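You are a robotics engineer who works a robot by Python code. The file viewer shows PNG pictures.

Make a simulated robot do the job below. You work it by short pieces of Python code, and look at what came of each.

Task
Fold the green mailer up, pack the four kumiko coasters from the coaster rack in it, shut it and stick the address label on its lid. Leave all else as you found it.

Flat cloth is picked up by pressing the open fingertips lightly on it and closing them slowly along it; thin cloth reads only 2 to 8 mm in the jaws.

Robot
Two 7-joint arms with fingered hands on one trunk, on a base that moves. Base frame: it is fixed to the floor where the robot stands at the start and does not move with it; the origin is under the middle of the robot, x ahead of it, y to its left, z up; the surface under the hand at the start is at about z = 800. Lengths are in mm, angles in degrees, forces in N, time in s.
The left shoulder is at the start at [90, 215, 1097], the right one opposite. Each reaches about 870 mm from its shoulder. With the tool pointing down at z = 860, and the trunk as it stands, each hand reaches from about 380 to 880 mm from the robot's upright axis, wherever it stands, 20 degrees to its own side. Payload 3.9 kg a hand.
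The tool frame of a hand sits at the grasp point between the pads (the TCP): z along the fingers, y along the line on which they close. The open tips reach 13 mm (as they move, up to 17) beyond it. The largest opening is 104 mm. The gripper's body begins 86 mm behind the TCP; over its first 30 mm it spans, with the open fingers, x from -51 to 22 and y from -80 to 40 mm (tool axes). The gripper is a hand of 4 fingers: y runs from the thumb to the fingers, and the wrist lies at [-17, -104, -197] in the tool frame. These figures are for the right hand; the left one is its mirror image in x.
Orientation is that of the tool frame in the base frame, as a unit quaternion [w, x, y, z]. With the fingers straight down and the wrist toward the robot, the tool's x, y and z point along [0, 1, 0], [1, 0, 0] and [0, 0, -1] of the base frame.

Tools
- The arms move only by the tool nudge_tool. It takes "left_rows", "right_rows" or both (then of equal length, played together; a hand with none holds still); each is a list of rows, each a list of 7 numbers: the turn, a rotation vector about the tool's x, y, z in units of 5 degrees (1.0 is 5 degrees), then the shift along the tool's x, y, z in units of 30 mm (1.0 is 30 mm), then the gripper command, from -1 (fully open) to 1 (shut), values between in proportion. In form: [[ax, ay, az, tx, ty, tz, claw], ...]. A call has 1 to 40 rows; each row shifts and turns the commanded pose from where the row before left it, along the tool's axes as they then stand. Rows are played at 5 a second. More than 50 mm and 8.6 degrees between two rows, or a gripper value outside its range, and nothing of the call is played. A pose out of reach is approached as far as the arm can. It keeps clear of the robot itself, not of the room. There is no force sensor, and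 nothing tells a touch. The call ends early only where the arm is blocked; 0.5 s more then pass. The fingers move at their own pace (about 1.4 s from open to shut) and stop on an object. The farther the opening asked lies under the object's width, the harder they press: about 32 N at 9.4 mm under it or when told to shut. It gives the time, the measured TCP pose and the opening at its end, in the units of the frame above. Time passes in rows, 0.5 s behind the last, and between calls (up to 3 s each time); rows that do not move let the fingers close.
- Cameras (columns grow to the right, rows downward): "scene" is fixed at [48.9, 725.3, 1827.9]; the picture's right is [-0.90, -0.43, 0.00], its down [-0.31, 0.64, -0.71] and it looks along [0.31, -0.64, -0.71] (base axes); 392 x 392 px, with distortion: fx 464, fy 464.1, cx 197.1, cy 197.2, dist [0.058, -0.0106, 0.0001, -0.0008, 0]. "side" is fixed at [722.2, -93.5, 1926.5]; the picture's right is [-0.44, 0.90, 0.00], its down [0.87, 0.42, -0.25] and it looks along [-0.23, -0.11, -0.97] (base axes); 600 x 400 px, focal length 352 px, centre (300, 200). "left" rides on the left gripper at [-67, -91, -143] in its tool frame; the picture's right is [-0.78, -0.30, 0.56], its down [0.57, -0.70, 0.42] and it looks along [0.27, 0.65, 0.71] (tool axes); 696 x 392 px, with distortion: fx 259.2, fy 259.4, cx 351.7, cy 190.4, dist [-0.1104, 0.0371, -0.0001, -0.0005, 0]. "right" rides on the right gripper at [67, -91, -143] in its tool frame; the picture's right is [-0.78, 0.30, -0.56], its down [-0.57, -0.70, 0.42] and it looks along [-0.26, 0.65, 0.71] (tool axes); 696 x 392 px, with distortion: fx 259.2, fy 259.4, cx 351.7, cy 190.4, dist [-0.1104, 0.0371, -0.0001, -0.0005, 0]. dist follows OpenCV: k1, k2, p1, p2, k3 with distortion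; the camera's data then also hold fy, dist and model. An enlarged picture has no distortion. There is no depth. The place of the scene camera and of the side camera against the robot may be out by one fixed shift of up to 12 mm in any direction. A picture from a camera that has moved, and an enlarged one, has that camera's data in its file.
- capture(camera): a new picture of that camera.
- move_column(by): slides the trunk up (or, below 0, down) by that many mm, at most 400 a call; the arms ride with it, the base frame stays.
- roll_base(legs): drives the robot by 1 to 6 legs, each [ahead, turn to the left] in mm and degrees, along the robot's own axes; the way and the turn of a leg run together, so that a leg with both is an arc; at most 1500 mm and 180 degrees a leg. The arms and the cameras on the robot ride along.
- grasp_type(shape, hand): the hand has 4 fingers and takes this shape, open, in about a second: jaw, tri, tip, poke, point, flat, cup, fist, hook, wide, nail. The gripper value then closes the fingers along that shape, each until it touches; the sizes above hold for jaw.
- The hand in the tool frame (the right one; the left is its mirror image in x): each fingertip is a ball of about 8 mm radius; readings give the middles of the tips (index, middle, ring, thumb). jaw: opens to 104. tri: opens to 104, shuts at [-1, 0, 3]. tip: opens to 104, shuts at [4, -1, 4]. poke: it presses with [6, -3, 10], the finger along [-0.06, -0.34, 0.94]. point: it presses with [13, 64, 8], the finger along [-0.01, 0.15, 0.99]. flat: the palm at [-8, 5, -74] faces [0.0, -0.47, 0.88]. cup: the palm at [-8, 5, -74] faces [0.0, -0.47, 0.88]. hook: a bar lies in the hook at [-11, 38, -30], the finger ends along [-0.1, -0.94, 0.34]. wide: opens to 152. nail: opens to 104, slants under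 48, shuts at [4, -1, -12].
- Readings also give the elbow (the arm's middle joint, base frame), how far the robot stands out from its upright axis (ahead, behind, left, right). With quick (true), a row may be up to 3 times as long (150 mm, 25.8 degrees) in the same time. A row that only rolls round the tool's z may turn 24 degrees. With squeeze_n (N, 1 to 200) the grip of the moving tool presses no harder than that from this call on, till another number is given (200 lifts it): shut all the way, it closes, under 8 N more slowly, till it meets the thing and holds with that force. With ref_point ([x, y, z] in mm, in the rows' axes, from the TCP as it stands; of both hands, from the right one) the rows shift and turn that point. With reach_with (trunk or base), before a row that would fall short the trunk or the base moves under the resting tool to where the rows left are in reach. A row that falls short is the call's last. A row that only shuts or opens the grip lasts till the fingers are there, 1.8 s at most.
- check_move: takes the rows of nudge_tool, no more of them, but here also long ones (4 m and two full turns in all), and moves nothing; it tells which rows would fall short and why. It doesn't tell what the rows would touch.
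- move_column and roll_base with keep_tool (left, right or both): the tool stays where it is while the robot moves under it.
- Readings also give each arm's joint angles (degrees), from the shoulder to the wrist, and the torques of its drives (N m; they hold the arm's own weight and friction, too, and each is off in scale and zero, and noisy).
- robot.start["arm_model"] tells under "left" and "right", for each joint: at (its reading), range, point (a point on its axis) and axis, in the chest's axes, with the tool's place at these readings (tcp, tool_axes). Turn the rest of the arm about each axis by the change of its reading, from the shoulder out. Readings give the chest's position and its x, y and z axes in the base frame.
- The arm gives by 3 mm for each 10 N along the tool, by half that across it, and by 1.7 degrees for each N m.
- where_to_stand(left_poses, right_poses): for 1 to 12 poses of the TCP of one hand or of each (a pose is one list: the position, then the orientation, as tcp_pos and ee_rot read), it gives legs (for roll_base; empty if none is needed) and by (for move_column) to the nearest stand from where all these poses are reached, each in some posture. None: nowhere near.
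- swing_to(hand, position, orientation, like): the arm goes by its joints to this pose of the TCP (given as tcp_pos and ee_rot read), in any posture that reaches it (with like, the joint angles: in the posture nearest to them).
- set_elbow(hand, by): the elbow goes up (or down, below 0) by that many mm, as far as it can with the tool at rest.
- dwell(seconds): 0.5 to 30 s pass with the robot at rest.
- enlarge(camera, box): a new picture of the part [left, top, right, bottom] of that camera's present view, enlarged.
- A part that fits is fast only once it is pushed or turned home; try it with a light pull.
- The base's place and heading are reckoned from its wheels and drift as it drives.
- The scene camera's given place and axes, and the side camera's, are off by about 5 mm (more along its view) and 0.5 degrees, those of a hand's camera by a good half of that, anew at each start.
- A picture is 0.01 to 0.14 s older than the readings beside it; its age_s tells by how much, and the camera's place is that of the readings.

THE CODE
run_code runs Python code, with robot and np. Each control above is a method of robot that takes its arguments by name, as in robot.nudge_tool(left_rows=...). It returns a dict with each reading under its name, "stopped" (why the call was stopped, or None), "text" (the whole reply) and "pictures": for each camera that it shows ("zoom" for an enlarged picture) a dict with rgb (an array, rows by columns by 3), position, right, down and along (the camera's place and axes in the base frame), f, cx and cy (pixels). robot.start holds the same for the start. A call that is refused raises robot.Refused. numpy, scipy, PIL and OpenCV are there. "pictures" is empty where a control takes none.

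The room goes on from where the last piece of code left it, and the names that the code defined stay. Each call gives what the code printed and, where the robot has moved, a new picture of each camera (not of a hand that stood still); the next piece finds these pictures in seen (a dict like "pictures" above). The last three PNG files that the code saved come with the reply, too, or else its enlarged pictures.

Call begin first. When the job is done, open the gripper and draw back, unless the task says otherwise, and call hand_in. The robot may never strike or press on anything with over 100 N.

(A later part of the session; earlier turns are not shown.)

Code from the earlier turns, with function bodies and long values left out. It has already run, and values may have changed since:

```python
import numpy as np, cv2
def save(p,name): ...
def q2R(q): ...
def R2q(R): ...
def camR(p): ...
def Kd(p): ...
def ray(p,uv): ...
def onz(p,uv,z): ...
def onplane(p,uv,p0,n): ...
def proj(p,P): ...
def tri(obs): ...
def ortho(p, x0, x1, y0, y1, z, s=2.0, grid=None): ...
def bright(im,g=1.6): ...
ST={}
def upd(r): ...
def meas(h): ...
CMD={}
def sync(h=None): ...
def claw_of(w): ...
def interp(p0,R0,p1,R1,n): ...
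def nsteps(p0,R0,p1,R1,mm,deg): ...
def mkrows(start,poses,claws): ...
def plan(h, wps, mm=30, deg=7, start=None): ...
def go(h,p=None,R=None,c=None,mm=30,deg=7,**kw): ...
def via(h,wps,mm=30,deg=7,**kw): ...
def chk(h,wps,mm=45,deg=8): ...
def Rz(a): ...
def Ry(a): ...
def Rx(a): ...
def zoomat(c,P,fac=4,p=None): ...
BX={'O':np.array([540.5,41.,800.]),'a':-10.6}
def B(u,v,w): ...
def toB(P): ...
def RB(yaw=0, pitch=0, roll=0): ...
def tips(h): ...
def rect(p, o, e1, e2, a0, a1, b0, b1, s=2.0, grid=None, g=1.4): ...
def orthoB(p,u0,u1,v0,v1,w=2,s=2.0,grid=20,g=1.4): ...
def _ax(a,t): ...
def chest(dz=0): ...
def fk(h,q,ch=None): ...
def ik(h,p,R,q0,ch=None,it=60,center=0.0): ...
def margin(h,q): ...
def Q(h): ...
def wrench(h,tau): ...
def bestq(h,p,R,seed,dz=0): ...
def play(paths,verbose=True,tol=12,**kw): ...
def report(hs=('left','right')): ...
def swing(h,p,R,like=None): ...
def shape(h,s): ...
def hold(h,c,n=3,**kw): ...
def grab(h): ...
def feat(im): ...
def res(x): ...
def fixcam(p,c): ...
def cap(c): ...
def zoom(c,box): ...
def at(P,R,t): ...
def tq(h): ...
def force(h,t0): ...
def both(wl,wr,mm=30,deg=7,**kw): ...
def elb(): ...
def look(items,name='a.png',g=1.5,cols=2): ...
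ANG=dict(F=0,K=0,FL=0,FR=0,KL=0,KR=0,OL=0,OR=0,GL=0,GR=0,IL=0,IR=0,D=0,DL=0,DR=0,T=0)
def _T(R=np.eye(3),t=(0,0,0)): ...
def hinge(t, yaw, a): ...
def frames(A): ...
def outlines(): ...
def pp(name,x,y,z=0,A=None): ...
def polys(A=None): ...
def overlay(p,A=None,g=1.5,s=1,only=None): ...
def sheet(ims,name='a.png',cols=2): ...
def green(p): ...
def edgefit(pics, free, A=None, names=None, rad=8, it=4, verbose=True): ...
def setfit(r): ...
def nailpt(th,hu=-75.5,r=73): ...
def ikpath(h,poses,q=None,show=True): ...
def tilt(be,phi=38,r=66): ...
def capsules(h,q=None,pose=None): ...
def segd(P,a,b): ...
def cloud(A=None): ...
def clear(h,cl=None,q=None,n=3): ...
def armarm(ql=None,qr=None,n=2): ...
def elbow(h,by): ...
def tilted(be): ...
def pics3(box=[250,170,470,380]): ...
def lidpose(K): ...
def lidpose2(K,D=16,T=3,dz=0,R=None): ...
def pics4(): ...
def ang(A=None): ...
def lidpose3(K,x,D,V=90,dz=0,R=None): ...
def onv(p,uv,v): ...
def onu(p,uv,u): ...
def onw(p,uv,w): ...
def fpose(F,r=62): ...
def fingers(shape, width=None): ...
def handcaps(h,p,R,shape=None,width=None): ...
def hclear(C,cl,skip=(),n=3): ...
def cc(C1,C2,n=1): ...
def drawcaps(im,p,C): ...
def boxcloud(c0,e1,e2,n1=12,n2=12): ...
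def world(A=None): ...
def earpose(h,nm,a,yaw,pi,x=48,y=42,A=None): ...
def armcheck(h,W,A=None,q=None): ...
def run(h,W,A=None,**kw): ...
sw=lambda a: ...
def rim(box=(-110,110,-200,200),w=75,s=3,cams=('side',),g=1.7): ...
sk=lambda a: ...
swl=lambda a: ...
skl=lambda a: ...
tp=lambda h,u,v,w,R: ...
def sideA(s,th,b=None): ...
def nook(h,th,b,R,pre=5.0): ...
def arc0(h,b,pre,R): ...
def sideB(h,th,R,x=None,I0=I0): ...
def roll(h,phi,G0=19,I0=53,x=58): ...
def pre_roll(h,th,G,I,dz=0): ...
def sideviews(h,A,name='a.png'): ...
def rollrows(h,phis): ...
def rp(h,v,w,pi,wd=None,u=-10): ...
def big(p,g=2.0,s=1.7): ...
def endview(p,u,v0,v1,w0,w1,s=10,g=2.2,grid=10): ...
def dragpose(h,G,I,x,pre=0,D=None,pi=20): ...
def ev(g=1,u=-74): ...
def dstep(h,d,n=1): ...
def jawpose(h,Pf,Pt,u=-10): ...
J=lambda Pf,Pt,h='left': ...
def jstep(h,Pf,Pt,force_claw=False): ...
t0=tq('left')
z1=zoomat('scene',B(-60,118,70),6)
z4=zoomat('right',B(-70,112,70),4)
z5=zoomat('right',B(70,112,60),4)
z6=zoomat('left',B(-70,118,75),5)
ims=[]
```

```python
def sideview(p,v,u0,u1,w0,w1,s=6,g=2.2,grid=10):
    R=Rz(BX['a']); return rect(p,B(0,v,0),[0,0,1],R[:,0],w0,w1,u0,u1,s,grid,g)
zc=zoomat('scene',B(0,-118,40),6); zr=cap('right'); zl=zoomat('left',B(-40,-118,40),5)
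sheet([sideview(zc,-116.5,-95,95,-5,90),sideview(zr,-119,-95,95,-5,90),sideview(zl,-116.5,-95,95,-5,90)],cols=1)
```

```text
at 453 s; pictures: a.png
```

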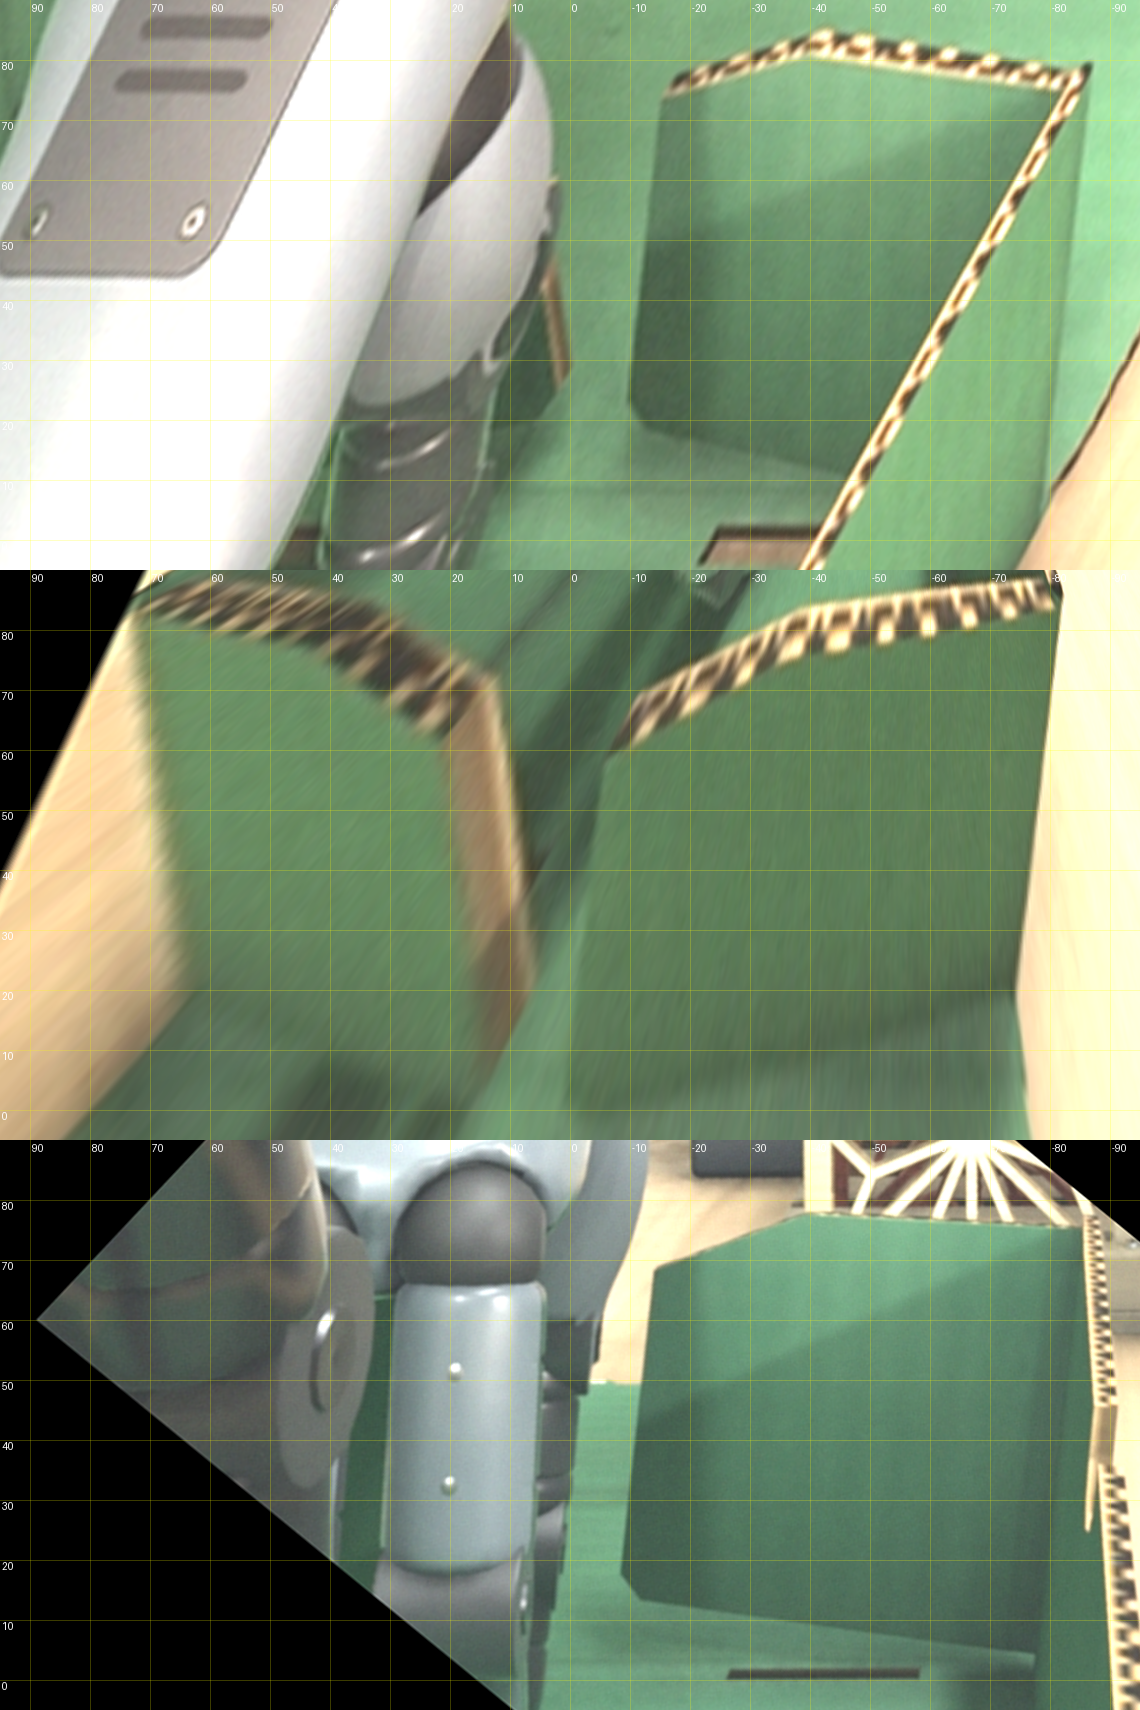

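```python
play({'left':[(CMD['left'][0]+B(0,-3,0)-B(0,0,0),CMD['left'][1],claw_of(30))]*2},verbose=False)
via('left',[J((91,68),(131,52)),J((80,54),(131,40)),J((74,44),(130.5,31))],mm=4,deg=3); t0=tq('left'); print(toB(tips('left')))
ims=[ev()]
play({'left':[rp('left',107,39,14,36),rp('left',110,38,13,28)]},squeeze_n=20); print(force('left',t0),toB(tips('left'))); ims.append(ev())
play({'left':[rp('left',112,37,12,0),rp('left',113,36,12,0),rp('left',113,36,12,0),rp('left',113,36,12,0)]}); print(force('left',t0),toB(tips('left'))); ims.append(ev())
sheet(ims,cols=3)
```

```text
left B [-11.7 102.6  41.8] err [-1.7 -0.2  1.9] rot [-0.3  0.1  0.1] w 43.1 q [9, 52, -18, 101, 100, -74, -74]
[[-22.5  72.2  44.6]
 [ -0.7  71.8  44.7]
 [ 20.3  75.6  46.1]
 [-11.4 129.6  31.5]]
  left B [-11.2 113.6  37.4] err [-1.2  3.6 -0.6] rot [-0.  -0.   0.3] w 28.7 q [9, 53, -18, 100, 100, -74, -75]
[ 0.4  3.9 -5. ] [[-20.2  93.1  39.5]
 [ -0.1  92.   39. ]
 [ 19.7  91.6  42.7]
 [-11.7 128.1  32.1]]
  left B [-12.2 114.6  36.1] err [-2.2  1.6  0.1] rot [ 0.1 -0.3  0.4] w 22.2 q [9, 53, -18, 100, 100, -74, -75]
[-0.9  2.6 -1.3] [[-20.7  97.5  36.9]
 [ -1.3  96.9  37.1]
 [ 19.2  96.5  39.7]
 [-11.2 127.5  31.1]]
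at 458 s; pictures: scene, left, side, a.png
```

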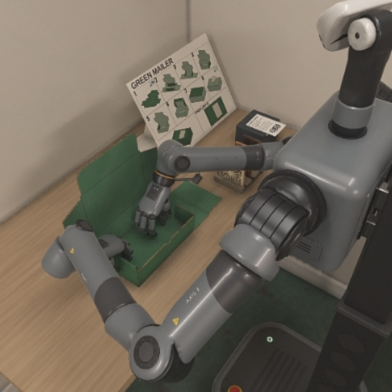

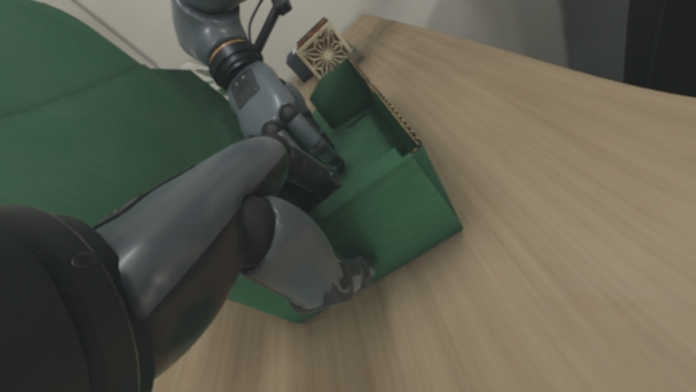

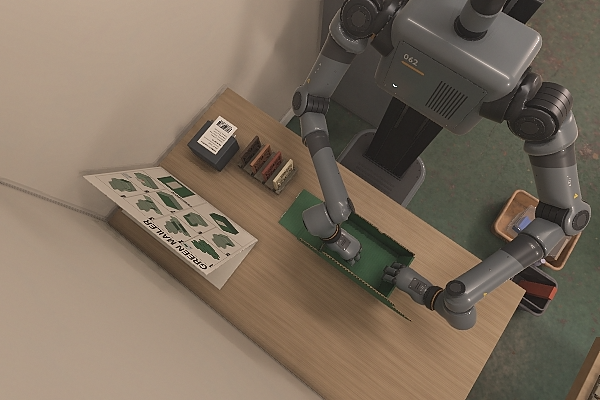

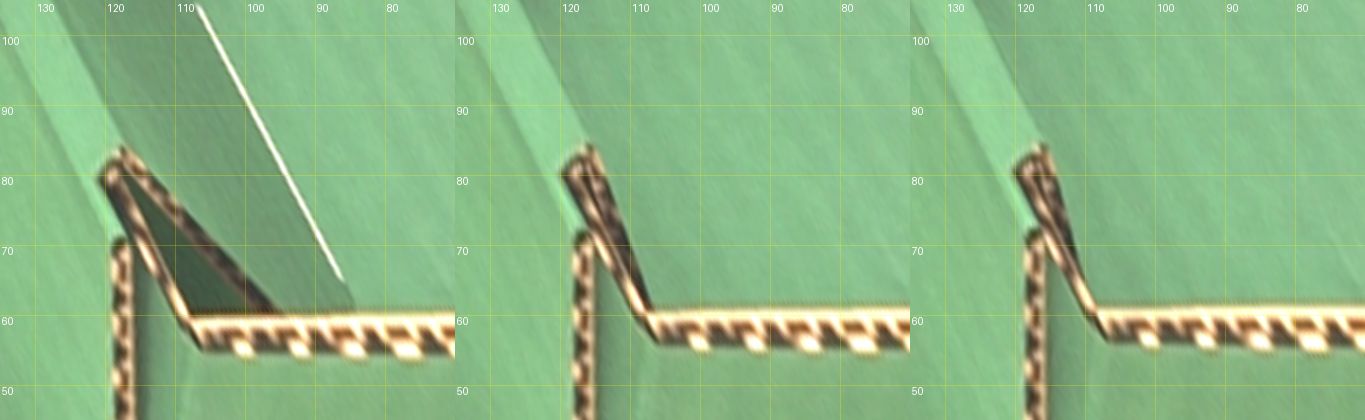

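```python
import inspect
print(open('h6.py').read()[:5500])
```

```text

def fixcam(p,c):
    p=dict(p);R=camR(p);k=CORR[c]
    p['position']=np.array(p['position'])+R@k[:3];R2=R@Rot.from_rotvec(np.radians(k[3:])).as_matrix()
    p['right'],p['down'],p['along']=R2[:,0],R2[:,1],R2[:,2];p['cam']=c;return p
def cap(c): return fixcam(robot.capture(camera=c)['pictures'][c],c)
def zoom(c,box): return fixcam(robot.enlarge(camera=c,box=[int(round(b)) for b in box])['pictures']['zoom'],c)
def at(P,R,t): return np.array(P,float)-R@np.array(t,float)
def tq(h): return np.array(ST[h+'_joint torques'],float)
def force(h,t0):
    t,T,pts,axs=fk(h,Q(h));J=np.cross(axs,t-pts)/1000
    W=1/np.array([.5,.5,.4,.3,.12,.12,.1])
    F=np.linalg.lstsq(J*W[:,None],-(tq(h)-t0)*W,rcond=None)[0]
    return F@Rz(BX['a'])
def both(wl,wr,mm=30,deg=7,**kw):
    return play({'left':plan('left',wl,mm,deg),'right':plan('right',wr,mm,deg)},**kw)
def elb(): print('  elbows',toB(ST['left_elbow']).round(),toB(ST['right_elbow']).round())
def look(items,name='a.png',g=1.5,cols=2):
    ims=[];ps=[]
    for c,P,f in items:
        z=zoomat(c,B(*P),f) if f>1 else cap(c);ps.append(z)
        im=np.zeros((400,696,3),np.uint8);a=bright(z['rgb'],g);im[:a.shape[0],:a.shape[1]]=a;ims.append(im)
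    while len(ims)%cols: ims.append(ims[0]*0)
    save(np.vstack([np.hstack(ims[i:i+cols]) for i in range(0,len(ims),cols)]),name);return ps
at 458 s; pictures: none, as the robot has not moved
```

```python
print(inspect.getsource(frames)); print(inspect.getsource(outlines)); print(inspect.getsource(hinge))
report(); print(toB(tips('left')).round(1))
ps=look([('left',(0,110,40),1),('right',(-20,100,40),2),('side',(0,60,60),4),('scene',(-40,110,50),5)],'a.png',g=1.9)
save(ev(1),'b.png')
```

```text
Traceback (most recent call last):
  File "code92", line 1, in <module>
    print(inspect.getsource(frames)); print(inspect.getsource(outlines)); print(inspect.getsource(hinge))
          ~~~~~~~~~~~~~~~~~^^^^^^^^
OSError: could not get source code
at 458 s; pictures: none, as the robot has not moved
```

```python
s=open('h7.py').read(); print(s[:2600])
report(); print(toB(tips('left')).round(1))
ps=look([('left',(0,110,40),1),('right',(-20,100,40),2),('side',(0,60,60),4),('scene',(-40,110,50),5)],'a.png',g=1.9)
save(ev(1),'b.png')
```

```text
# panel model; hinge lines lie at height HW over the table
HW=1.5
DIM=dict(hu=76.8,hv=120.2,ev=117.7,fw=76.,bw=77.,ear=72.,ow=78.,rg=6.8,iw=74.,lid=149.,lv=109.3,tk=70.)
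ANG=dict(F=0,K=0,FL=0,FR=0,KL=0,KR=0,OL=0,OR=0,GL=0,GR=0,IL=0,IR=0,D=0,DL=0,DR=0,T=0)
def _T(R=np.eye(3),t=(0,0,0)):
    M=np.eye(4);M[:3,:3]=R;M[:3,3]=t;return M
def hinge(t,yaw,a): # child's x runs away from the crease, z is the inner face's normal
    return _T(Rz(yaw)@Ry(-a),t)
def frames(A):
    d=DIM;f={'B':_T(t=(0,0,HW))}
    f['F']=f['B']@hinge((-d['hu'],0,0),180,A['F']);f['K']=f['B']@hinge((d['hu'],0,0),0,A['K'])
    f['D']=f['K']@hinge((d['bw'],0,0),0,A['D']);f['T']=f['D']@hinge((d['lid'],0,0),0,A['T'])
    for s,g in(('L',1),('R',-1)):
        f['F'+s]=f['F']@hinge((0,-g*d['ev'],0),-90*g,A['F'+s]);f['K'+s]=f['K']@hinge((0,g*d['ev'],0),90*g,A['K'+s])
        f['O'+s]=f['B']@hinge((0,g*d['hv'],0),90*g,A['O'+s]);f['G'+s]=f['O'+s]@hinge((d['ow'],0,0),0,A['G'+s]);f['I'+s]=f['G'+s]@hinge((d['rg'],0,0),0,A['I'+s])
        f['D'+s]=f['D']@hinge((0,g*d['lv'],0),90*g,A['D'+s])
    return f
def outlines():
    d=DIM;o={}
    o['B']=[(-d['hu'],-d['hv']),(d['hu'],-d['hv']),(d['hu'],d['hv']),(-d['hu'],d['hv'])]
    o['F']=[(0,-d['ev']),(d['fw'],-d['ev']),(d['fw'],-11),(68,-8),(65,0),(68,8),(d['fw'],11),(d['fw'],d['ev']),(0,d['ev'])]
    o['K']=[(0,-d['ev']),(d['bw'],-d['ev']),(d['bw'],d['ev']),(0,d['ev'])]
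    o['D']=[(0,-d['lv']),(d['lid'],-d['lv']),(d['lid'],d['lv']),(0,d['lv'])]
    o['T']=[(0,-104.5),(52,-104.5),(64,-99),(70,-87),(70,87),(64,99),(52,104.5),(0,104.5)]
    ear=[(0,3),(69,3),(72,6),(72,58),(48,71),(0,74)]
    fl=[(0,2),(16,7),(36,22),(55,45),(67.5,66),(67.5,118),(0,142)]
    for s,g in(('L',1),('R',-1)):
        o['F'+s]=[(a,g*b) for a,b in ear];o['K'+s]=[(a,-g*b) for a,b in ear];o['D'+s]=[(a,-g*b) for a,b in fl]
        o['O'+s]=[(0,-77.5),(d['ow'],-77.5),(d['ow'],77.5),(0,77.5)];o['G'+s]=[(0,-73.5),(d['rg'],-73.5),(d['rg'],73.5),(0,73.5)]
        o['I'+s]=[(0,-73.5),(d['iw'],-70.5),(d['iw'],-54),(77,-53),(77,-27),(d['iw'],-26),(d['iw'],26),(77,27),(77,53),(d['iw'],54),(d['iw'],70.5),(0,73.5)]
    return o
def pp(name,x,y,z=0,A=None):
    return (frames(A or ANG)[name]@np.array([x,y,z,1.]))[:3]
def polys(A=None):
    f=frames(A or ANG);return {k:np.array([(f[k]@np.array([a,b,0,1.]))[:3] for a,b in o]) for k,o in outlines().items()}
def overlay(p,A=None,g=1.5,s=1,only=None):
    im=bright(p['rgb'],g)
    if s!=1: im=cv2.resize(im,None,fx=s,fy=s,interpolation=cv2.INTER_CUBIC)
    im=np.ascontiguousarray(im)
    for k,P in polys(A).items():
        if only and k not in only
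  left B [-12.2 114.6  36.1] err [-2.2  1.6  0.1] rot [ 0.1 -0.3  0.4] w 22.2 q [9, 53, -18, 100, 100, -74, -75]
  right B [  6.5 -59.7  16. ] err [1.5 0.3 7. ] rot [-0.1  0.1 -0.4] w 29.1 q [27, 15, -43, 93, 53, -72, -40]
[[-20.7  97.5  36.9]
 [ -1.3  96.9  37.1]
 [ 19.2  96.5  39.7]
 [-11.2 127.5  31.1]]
at 458 s; pictures: a.png, b.png
```

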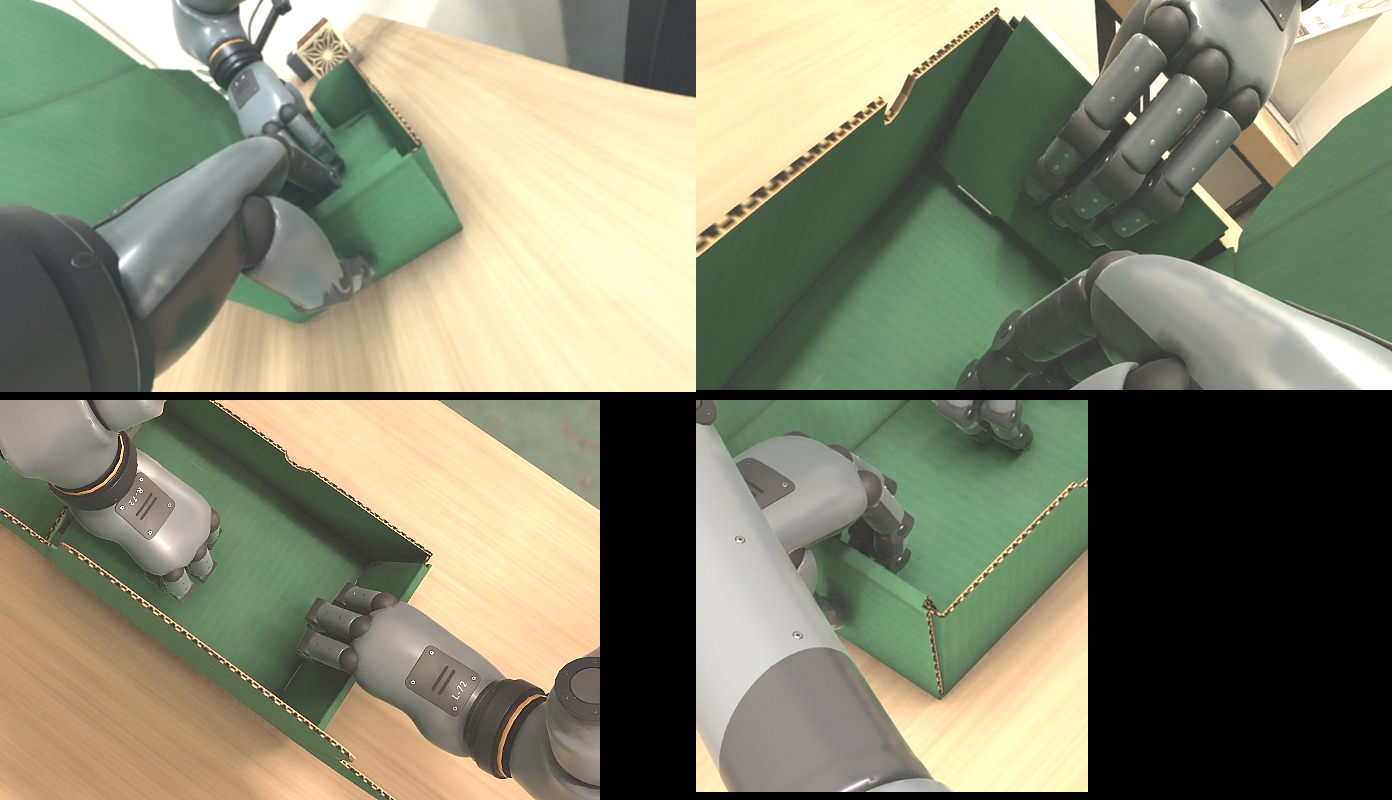

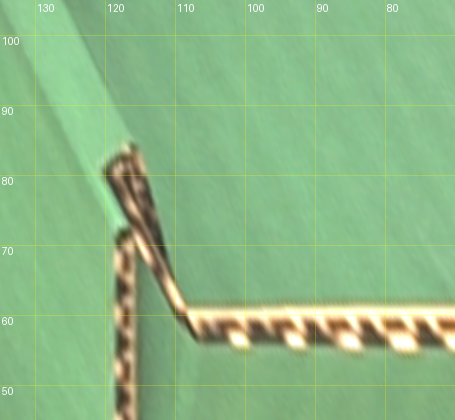

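```python
tl=tq('left')
hold('left',1.0,6,squeeze_n=30)
print(toB(tips('left')).round(1)); print(force('left',tl).round(1))
z=zoomat('right',B(-40,108,10),4); z2=zoomat('right',B(-60,112,70),4)
sheet([bright(z['rgb'],2.4),bright(z2['rgb'],2.2)],'a.png')
save(ev(1),'b.png')
```

```text
left B [-12.3 114.5  36.9] err [-2.3  1.5  0.9] rot [ 0.4 -0.1  0.4] w 17.6 q [9, 53, -18, 100, 100, -74, -75]
[[-19.9  98.8  37.4]
 [ -1.4  97.9  38.1]
 [ 18.7  98.5  40.3]
 [-10.9 127.1  34.1]]
[-0.2  1.4 -1.3]
at 460 s; pictures: scene, left, side, a.png, b.png
```

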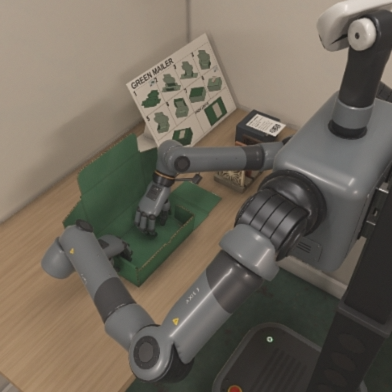

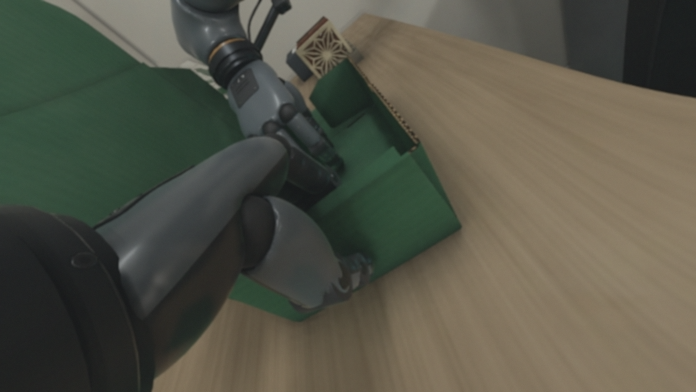

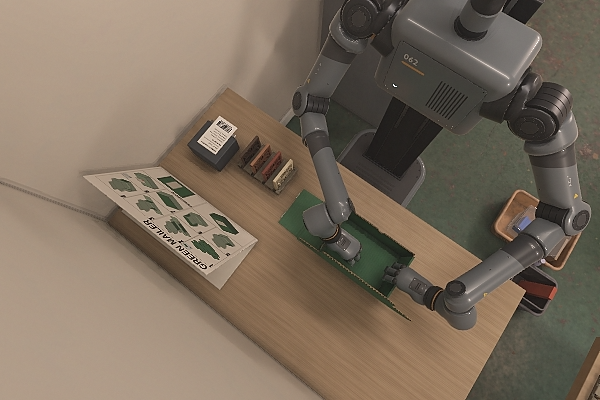

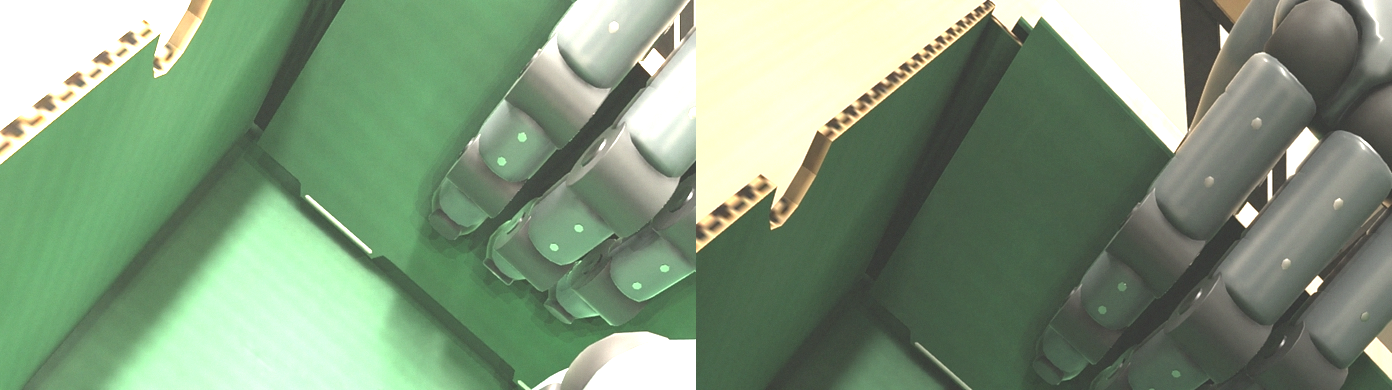

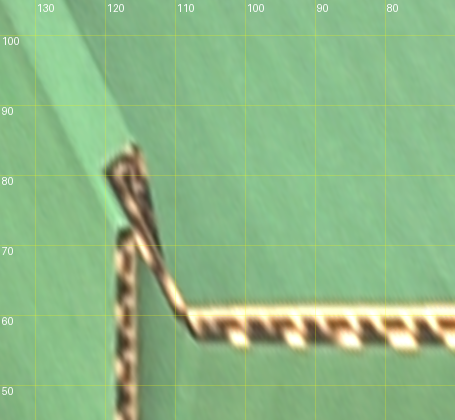

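```python
for i in range(3):
    hold('left',1.0,6,verbose=False)
    print(ST['left_gripper_width'],toB(tips('left')).round(1).tolist())
print(ST['text'][:1800] if 'text' in ST else ST.keys())
```

```text
16.7 [[-19.9, 98.7, 37.6], [-1.4, 97.3, 37.3], [19.4, 99.8, 40.7], [-10.9, 127.0, 34.3]]
15.9 [[-19.9, 98.7, 37.7], [-1.5, 98.2, 38.6], [19.4, 99.0, 41.9], [-11.3, 126.4, 32.9]]
16.1 [[-19.9, 98.6, 37.6], [-1.0, 99.4, 37.9], [19.4, 98.8, 41.7], [-11.2, 126.3, 32.8]]
dict_keys(['stopped', 'time_s', 'left_tcp_pos', 'left_ee_rot', 'left_gripper_width', 'left_shape', 'left_fingertips', 'left_joint angles', 'left_joint torques', 'left_elbow', 'right_tcp_pos', 'right_ee_rot', 'right_gripper_width', 'right_shape', 'right_fingertips', 'right_joint angles', 'right_joint torques', 'right_elbow', 'trunk travel left (down, up)', 'robot x, y, heading', 'stands out', 'chest position', 'chest axes', 'arm_model', "left joints allow a turn about the tool's z of", 'right hand out of reach, approached as far as the arm can', "right joints allow a turn about the tool's z of", 'left hand out of reach, approached as far as the arm can'])
at 464 s; pictures: scene, side
```

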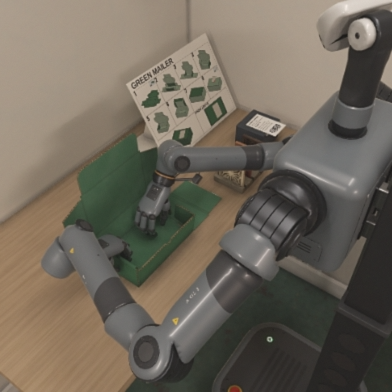

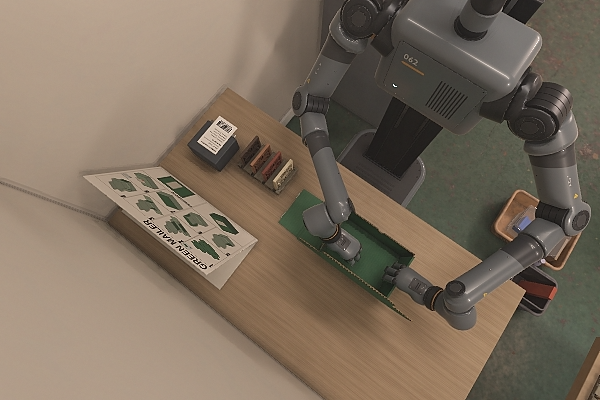

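```python
tl=tq('left'); ims=[ev(1)]
for w in (32,28):
    go('left',*rp('left',114,w,12)[:2],mm=2)
    print(force('left',tl).round(1),toB(tips('left')).round(1).tolist())
    ims.append(ev(1))
z=zoomat('right',B(-40,108,10),4)
sheet(ims,'b.png',3); save(bright(z['rgb'],2.2),'a.png')
```

```text
left B [-12.2 114.9  36.6] err [-2.2  0.9  4.6] rot [ 0.3 -0.2  0.3] w 16.2 q [9, 53, -18, 100, 100, -74, -75]
[-0.3 -0.2  6.8] [[-19.8, 99.1, 37.1], [-0.9, 100.0, 37.5], [19.5, 99.3, 41.3], [-10.6, 126.7, 33.6]]
  left B [-11.8 114.7  34.5] err [-1.8  0.7  6.5] rot [ 0.1 -0.2  0.2] w 17.4 q [9, 53, -18, 100, 100, -74, -75]
[-1.1  0.1 13. ] [[-19.5, 99.0, 35.0], [-0.6, 99.8, 35.4], [19.8, 99.2, 39.3], [-11.4, 126.6, 30.9]]
at 465 s; pictures: scene, side, b.png, a.png
```

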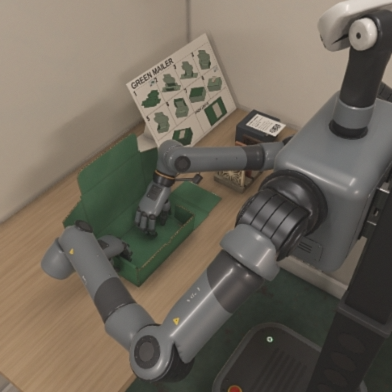

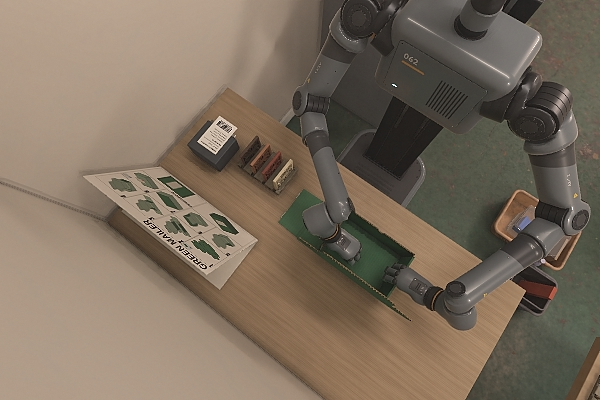

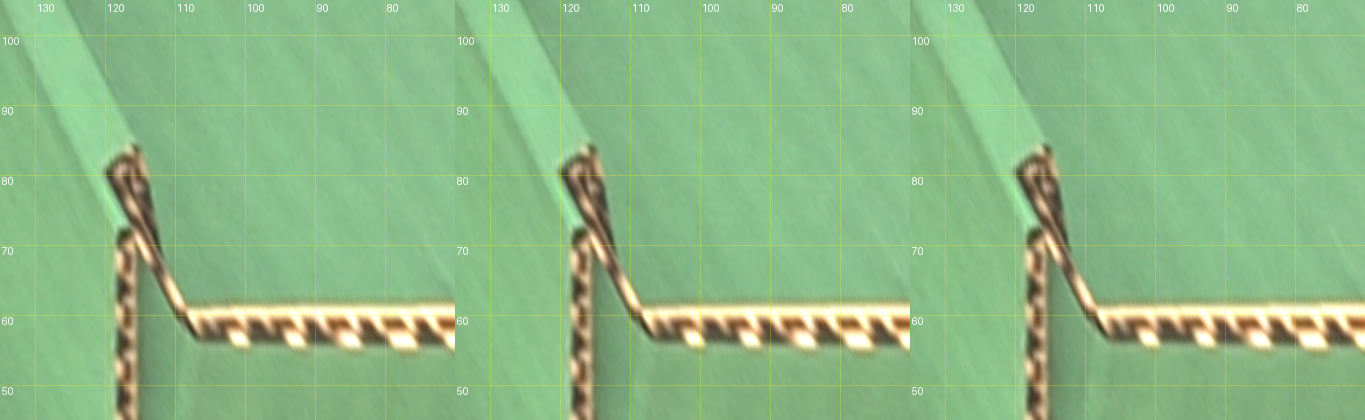

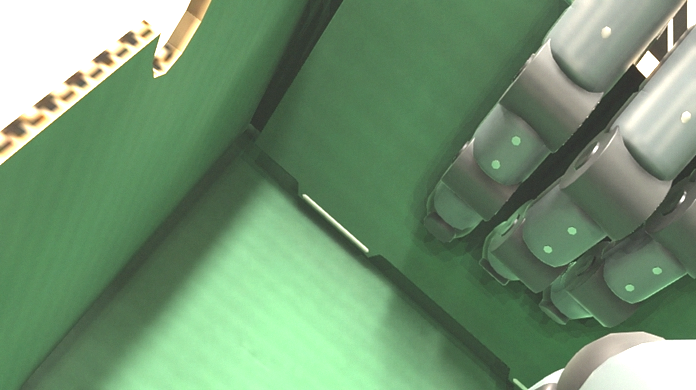

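```python
print('cam',toB(z['position']).round())
for uv in [(303,196),(367,251),(252,127),(298,183),(380,255)]:
    print(uv,[np.round(onw(z,uv,w),1).tolist() for w in (0,2.7,7,10)])
z6=zoomat('right',B(-50,110,6),6)
save(big(z6,2.4,2.0),'a.png')
```

```text
cam [ -58. -145.  153.]
(303, 196) [[-50.1, 112.0, 0.0], [-50.3, 107.4, 2.7], [-50.5, 100.2, 7.0], [-50.6, 95.1, 10.0]]
(367, 251) [[-26.0, 112.4, 0.0], [-26.6, 107.8, 2.7], [-27.4, 100.6, 7.0], [-28.1, 95.5, 10.0]]
(252, 127) [[-72.9, 121.9, 0.0], [-72.6, 117.2, 2.7], [-72.2, 109.7, 7.0], [-71.9, 104.4, 10.0]]
(298, 183) [[-53.4, 115.5, 0.0], [-53.4, 110.9, 2.7], [-53.6, 103.6, 7.0], [-53.7, 98.4, 10.0]]
(380, 255) [[-22.0, 115.5, 0.0], [-22.6, 110.9, 2.7], [-23.6, 103.6, 7.0], [-24.3, 98.4, 10.0]]
at 465 s; pictures: a.png
```

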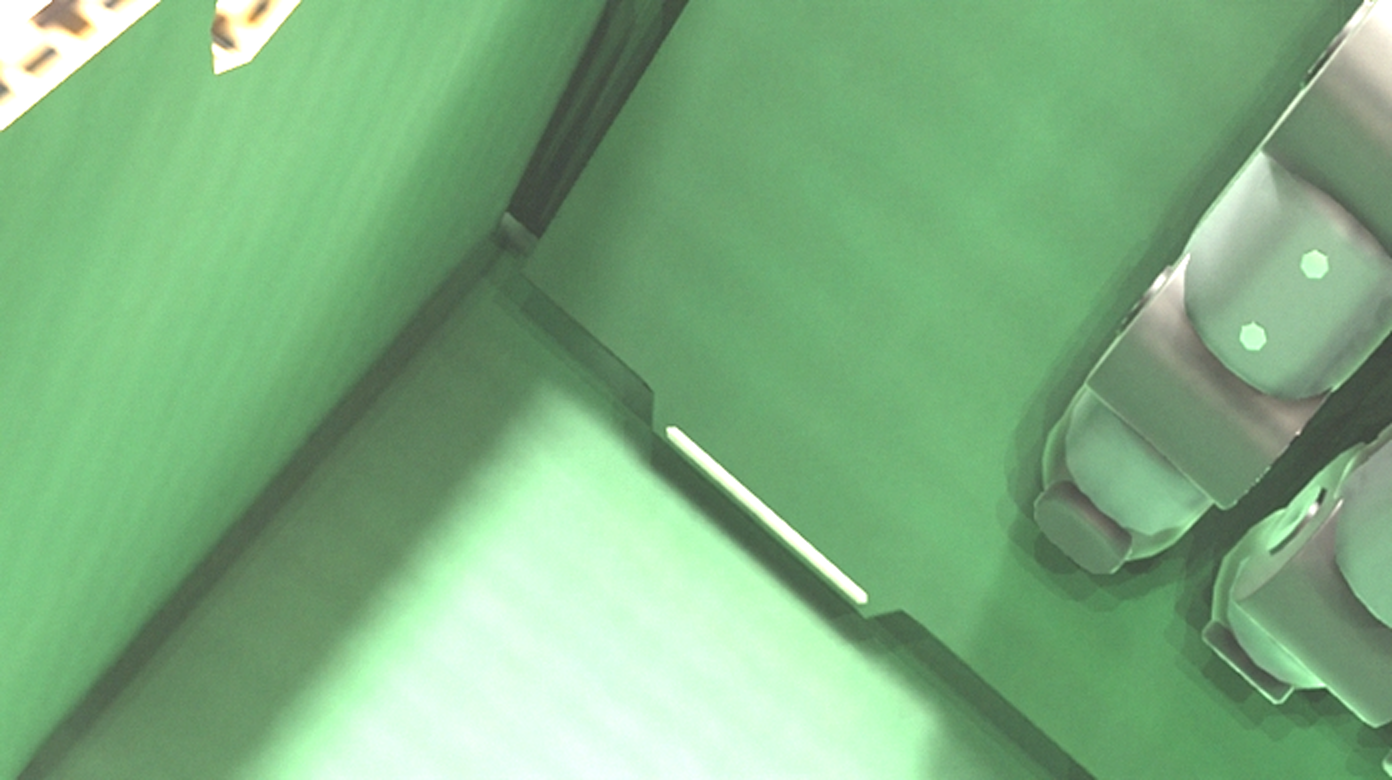

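```python
ANG.update(OL=90,GL=48,IL=121,F=84)
PK={'right':np.array([6,-1,3.]),'left':np.array([-6,-1,3.])}
cl=world()
for ul in (-10,15):
  pl,Rl=rp('left',114,34,12,u=ul)[:2]
  CL=handcaps('left',pl,Rl,'jaw',16); ql,_=ik('left',pl,Rl,Q('left'))
  for up in (-55,-45):
    for yaw in (30,50,70,90):
      for pi in (15,25,35):
        R=RB(yaw,pi);p=at(B(up,116,92),R,PK['right'])
        q,e=ik('right',p,R,Q('right'),None,80,0.15)
        C=handcaps('right',p,R,'poke')
        print(ul,up,yaw,pi,'e',round(e),'m',round(margin('right',q)),cc(C,CL),armarm(ql,q,1),hclear(C,cl,skip=[('I2','GL'),('I2','IL'),('I2','OL'),('I2','FL')],n=1))
```

```text
-10 -55 30 15 e 0 m 24 [(-10, 'M0', 'b1')] [(29, 'b1', 'b1')] [(16, 'I1', 'IL')]
-10 -55 30 25 e 0 m 24 [(-3, 'M0', 'b1')] [(37, 'b1', 'b2')] [(16, 'I1', 'IL')]
-10 -55 30 35 e 0 m 24 [(4, 'M0', 'b1')] [(44, 'b1', 'b2')] [(15, 'I1', 'GL')]
-10 -55 50 15 e 0 m 30 [(-13, 'M0', 'b1')] [(25, 'b1', 'b2')] [(16, 'I1', 'IL')]
-10 -55 50 25 e 0 m 29 [(-7, 'M0', 'b1')] [(31, 'b1', 'b2')] [(16, 'I1', 'IL')]
-10 -55 50 35 e 0 m 26 [(-1, 'M0', 'b1')] [(36, 'b1', 'b2')] [(15, 'I1', 'IL')]
-10 -55 70 15 e 0 m 33 [(-16, 'R0', 'b1')] [(21, 'b1', 'b2')] [(16, 'I1', 'IL')]
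-10 -55 70 25 e 0 m 33 [(-12, 'R0', 'b1')] [(25, 'b1', 'b2')] [(16, 'I1', 'IL')]
-10 -55 70 35 e 0 m 32 [(-7, 'R0', 'b1')] [(28, 'b1', 'b2')] [(14, 'T0', 'F')]
-10 -55 90 15 e 0 m 34 [(-21, 'R0', 'b1')] [(16, 'b1', 'b2')] [(16, 'I1', 'IL')]
-10 -55 90 25 e 0 m 35 [(-17, 'R0', 'b1')] [(20, 'b1', 'b2')] [(16, 'I1', 'IL')]
-10 -55 90 35 e 0 m 35 [(-14, 'R0', 'b1')] [(22, 'b1', 'b2')] [(16, 'I1', 'IL')]
-10 -45 30 15 e 0 m 24 [(-16, 'M0', 'b1')] [(23, 'b1', 'b1')] [(16, 'I1', 'IL')]
-10 -45 30 25 e 0 m 24 [(-10, 'M0', 'b1')] [(31, 'b1', 'b1')] [(16, 'I1', 'GL')]
-10 -45 30 35 e 0 m 24 [(-3, 'M0', 'b1')] [(38, 'b1', 'b1')] [(12, 'T1', 'GL')]
-10 -45 50 15 e 0 m 30 [(-19, 'M0', 'b1')] [(23, 'b1', 'b1')] [(16, 'I1', 'IL')]
-10 -45 50 25 e 0 m 29 [(-14, 'M0', 'b1')] [(29, 'b1', 'b2')] [(16, 'I1', 'GL')]
-10 -45 50 35 e 0 m 26 [(-8, 'M0', 'b1')] [(33, 'b1', 'b2')] [(15, 'I1', 'GL')]
-10 -45 70 15 e 0 m 33 [(-20, 'M0', 'b1')] [(21, 'b1', 'b2')] [(16, 'I1', 'GL')]
-10 -45 70 25 e 0 m 33 [(-15, 'M0', 'b1')] [(25, 'b1', 'b2')] [(16, 'I1', 'GL')]
-10 -45 70 35 e 0 m 32 [(-11, 'M0', 'b1')] [(27, 'b1', 'b2')] [(15, 'I1', 'GL')]
-10 -45 90 15 e 0 m 34 [(-19, 'R0', 'b1')] [(17, 'b1', 'b2')] [(16, 'I1', 'GL')]
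-10 -45 90 25 e 0 m 34 [(-15, 'R0', 'b1')] [(21, 'b1', 'b2')] [(16, 'I1', 'GL')]
-10 -45 90 35 e 0 m 34 [(-12, 'M0', 'b1')] [(23, 'b1', 'b2')] [(15, 'I1', 'GL')]
15 -55 30 15 e 0 m 24 [(12, 'M0', 'b1')] [(41, 'b1', 'b2')] [(16, 'I1', 'IL')]
15 -55 30 25 e 0 m 24 [(19, 'M0', 'b1')] [(51, 'b1', 'b2')] [(16, 'I1', 'IL')]
15 -55 30 35 e 0 m 24 [(26, 'M0', 'b1')] [(60, 'b1', 'b2')] [(15, 'I1', 'GL')]
15 -55 50 15 e 0 m 30 [(5, 'R0', 'b1')] [(33, 'b1', 'b2')] [(16, 'I1', 'IL')]
15 -55 50 25 e 0 m 29 [(12, 'R0', 'I0')] [(41, 'b1', 'b2')] [(16, 'I1', 'IL')]
15 -55 50 35 e 0 m 26 [(18, 'R0', 'I0')] [(48, 'b1', 'b2')] [(15, 'I1', 'IL')]
15 -55 70 15 e 0 m 33 [(-1, 'R0', 'b1')] [(26, 'b1', 'b2')] [(16, 'I1', 'IL')]
15 -55 70 25 e 0 m 33 [(3, 'R0', 'b1')] [(32, 'b1', 'b2')] [(16, 'I1', 'IL')]
15 -55 70 35 e 0 m 32 [(8, 'R0', 'b1')] [(36, 'b1', 'b2')] [(14, 'T0', 'F')]
15 -55 90 15 e 0 m 34 [(0, 'R0', 'b1')] [(21, 'b1', 'b2')] [(16, 'I1', 'IL')]
15 -55 90 25 e 0 m 35 [(1, 'R0', 'b1')] [(24, 'b1', 'b2')] [(16, 'I1', 'IL')]
15 -55 90 35 e 0 m 35 [(2, 'R0', 'b1')] [(26, 'b1', 'b2')] [(16, 'I1', 'IL')]
15 -45 30 15 e 0 m 24 [(3, 'M0', 'b1')] [(36, 'b1', 'b2')] [(16, 'I1', 'IL')]
15 -45 30 25 e 0 m 24 [(10, 'M0', 'b1')] [(45, 'b1', 'b2')] [(16, 'I1', 'GL')]
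15 -45 30 35 e 0 m 24 [(17, 'M0', 'b1')] [(53, 'b1', 'b2')] [(12, 'T1', 'GL')]
15 -45 50 15 e 0 m 30 [(-3, 'R0', 'b1')] [(29, 'b1', 'b2')] [(16, 'I1', 'IL')]
15 -45 50 25 e 0 m 29 [(4, 'R0', 'b1')] [(36, 'b1', 'b2')] [(16, 'I1', 'GL')]
15 -45 50 35 e 0 m 26 [(10, 'R0', 'I0')] [(43, 'b1', 'b2')] [(15, 'I1', 'GL')]
15 -45 70 15 e 0 m 33 [(-10, 'R0', 'b1')] [(23, 'b1', 'b2')] [(16, 'I1', 'GL')]
15 -45 70 25 e 0 m 33 [(-5, 'R0', 'b1')] [(28, 'b1', 'b2')] [(16, 'I1', 'GL')]
15 -45 70 35 e 0 m 32 [(0, 'R0', 'b1')] [(32, 'b1', 'b2')] [(15, 'I1', 'GL')]
15 -45 90 15 e 0 m 34 [(-10, 'R0', 'b1')] [(18, 'b1', 'b2')] [(16, 'I1', 'GL')]
15 -45 90 25 e 0 m 34 [(-8, 'R0', 'b1')] [(21, 'b1', 'b2')] [(16, 'I1', 'GL')]
15 -45 90 35 e 0 m 34 [(-6, 'R0', 'b1')] [(23, 'b1', 'b2')] [(15, 'I1', 'GL')]
at 465 s; pictures: none, as the robot has not moved
```

```python
go('left',*rp('left',114,34,12)[:2],mm=3,verbose=False)
hold('left',1.0,4,squeeze_n=7); print(toB(tips('left')).round(1).tolist()); tl=tq('left')
for u in (0,14):
    go('left',*rp('left',114,32,12,u=u)[:2],mm=4)
    print(force('left',tl).round(1),toB(tips('left')).round(1).tolist())
z6=zoomat('right',B(-40,110,6),4)
sheet([bright(z6['rgb'],2.2),ev(1)],'a.png')
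```

```text
left B [-12.4 115.2  36.8] err [-2.4  1.2  2.8] rot [0.1 0.1 0.3] w 20.1 q [9, 53, -18, 100, 100, -74, -75]
[[-20.4, 99.2, 36.3], [-1.4, 98.5, 37.9], [18.6, 98.2, 40.3], [-12.3, 129.7, 31.2]]
  left B [ -3.7 114.6  35.1] err [-3.7  0.6  3.1] rot [0.1 0.2 0.3] w 19.6 q [11, 52, -19, 98, 100, -74, -75]
[-4.8  0.4  2.8] [[-11.4, 98.6, 35.3], [7.1, 97.4, 35.9], [27.1, 97.4, 39.6], [-4.2, 129.3, 29.9]]
  left B [ 10.7 113.4  35.2] err [-3.3 -0.6  3.2] rot [ 0.1  0.3 -0.1] w 18.0 q [14, 51, -20, 94, 99, -75, -76]
[-4.7 -0.5  1.3] [[2.4, 96.8, 34.9], [21.4, 96.1, 36.0], [40.9, 94.3, 39.2], [11.2, 127.3, 30.0]]
at 470 s; pictures: scene, left, side, a.png
```

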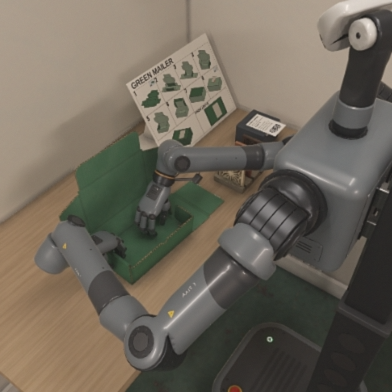

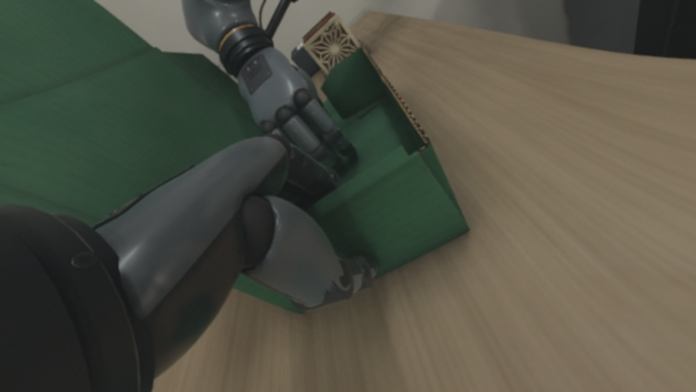

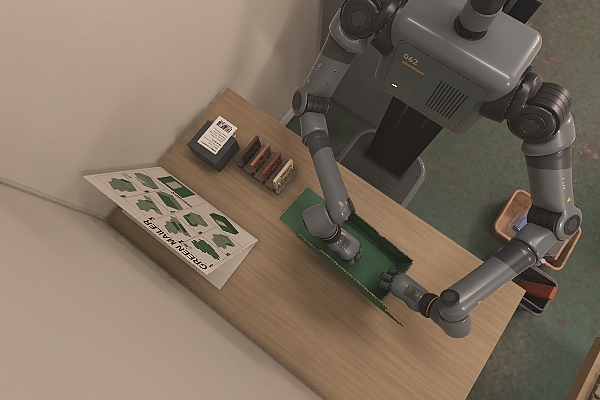

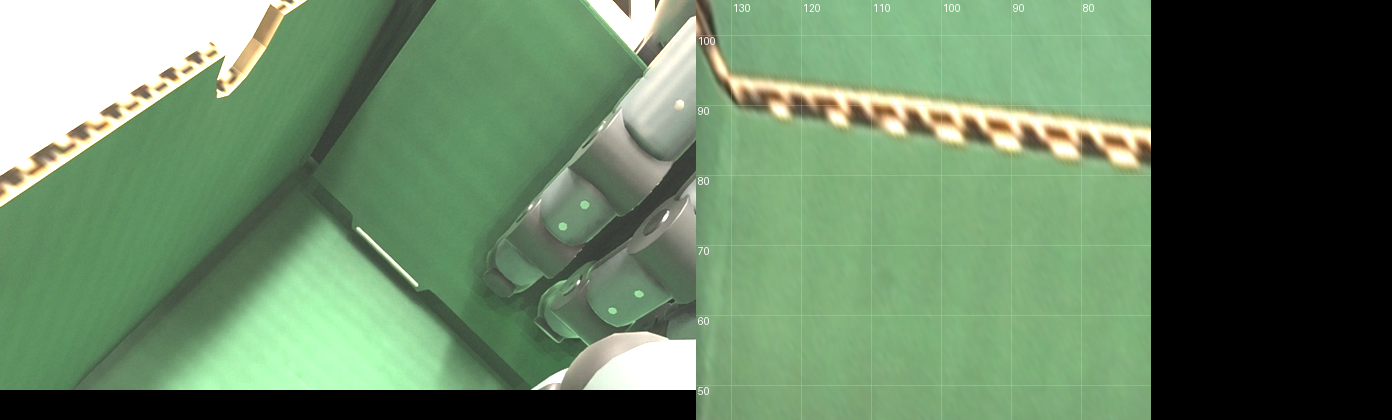

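```python
go('left',*rp('left',114.5,33,12,u=-13)[:2],mm=4)
go('left',*rp('left',114.5,33,12,u=-10.5)[:2],mm=4)
print(force('left',tl).round(1),toB(tips('left')).round(1).tolist())
ps=pics4()
r=edgefit(ps,['u','v','a','F'],names=['B','OR','GR','IR','F'])
sheet(rim((-110,110,-300,160),w=75,s=2),'a.png',1); save(ev(1),'b.png')
```

```text
left B [-14.6 114.6  35.1] err [-1.6  0.1  2.1] rot [0.  0.1 0.3] w 16.6 q [9, 54, -19, 100, 100, -73, -75]
  left B [-11.6 114.3  35.2] err [-1.1 -0.2  2.2] rot [0.  0.2 0.1] w 16.7 q [9, 53, -19, 100, 100, -73, -75]
[ 0.2 -0.8 -3.9] [[-19.9, 97.7, 34.9], [-0.8, 98.5, 35.4], [19.0, 97.2, 38.3], [-10.8, 129.1, 30.3]]
fit {'u': -0.2, 'v': 0.2, 'a': -0.1, 'F': -0.6} n [6, 48, 116, 134] med 0.65
at 472 s; pictures: scene, left, side, a.png, b.png
```

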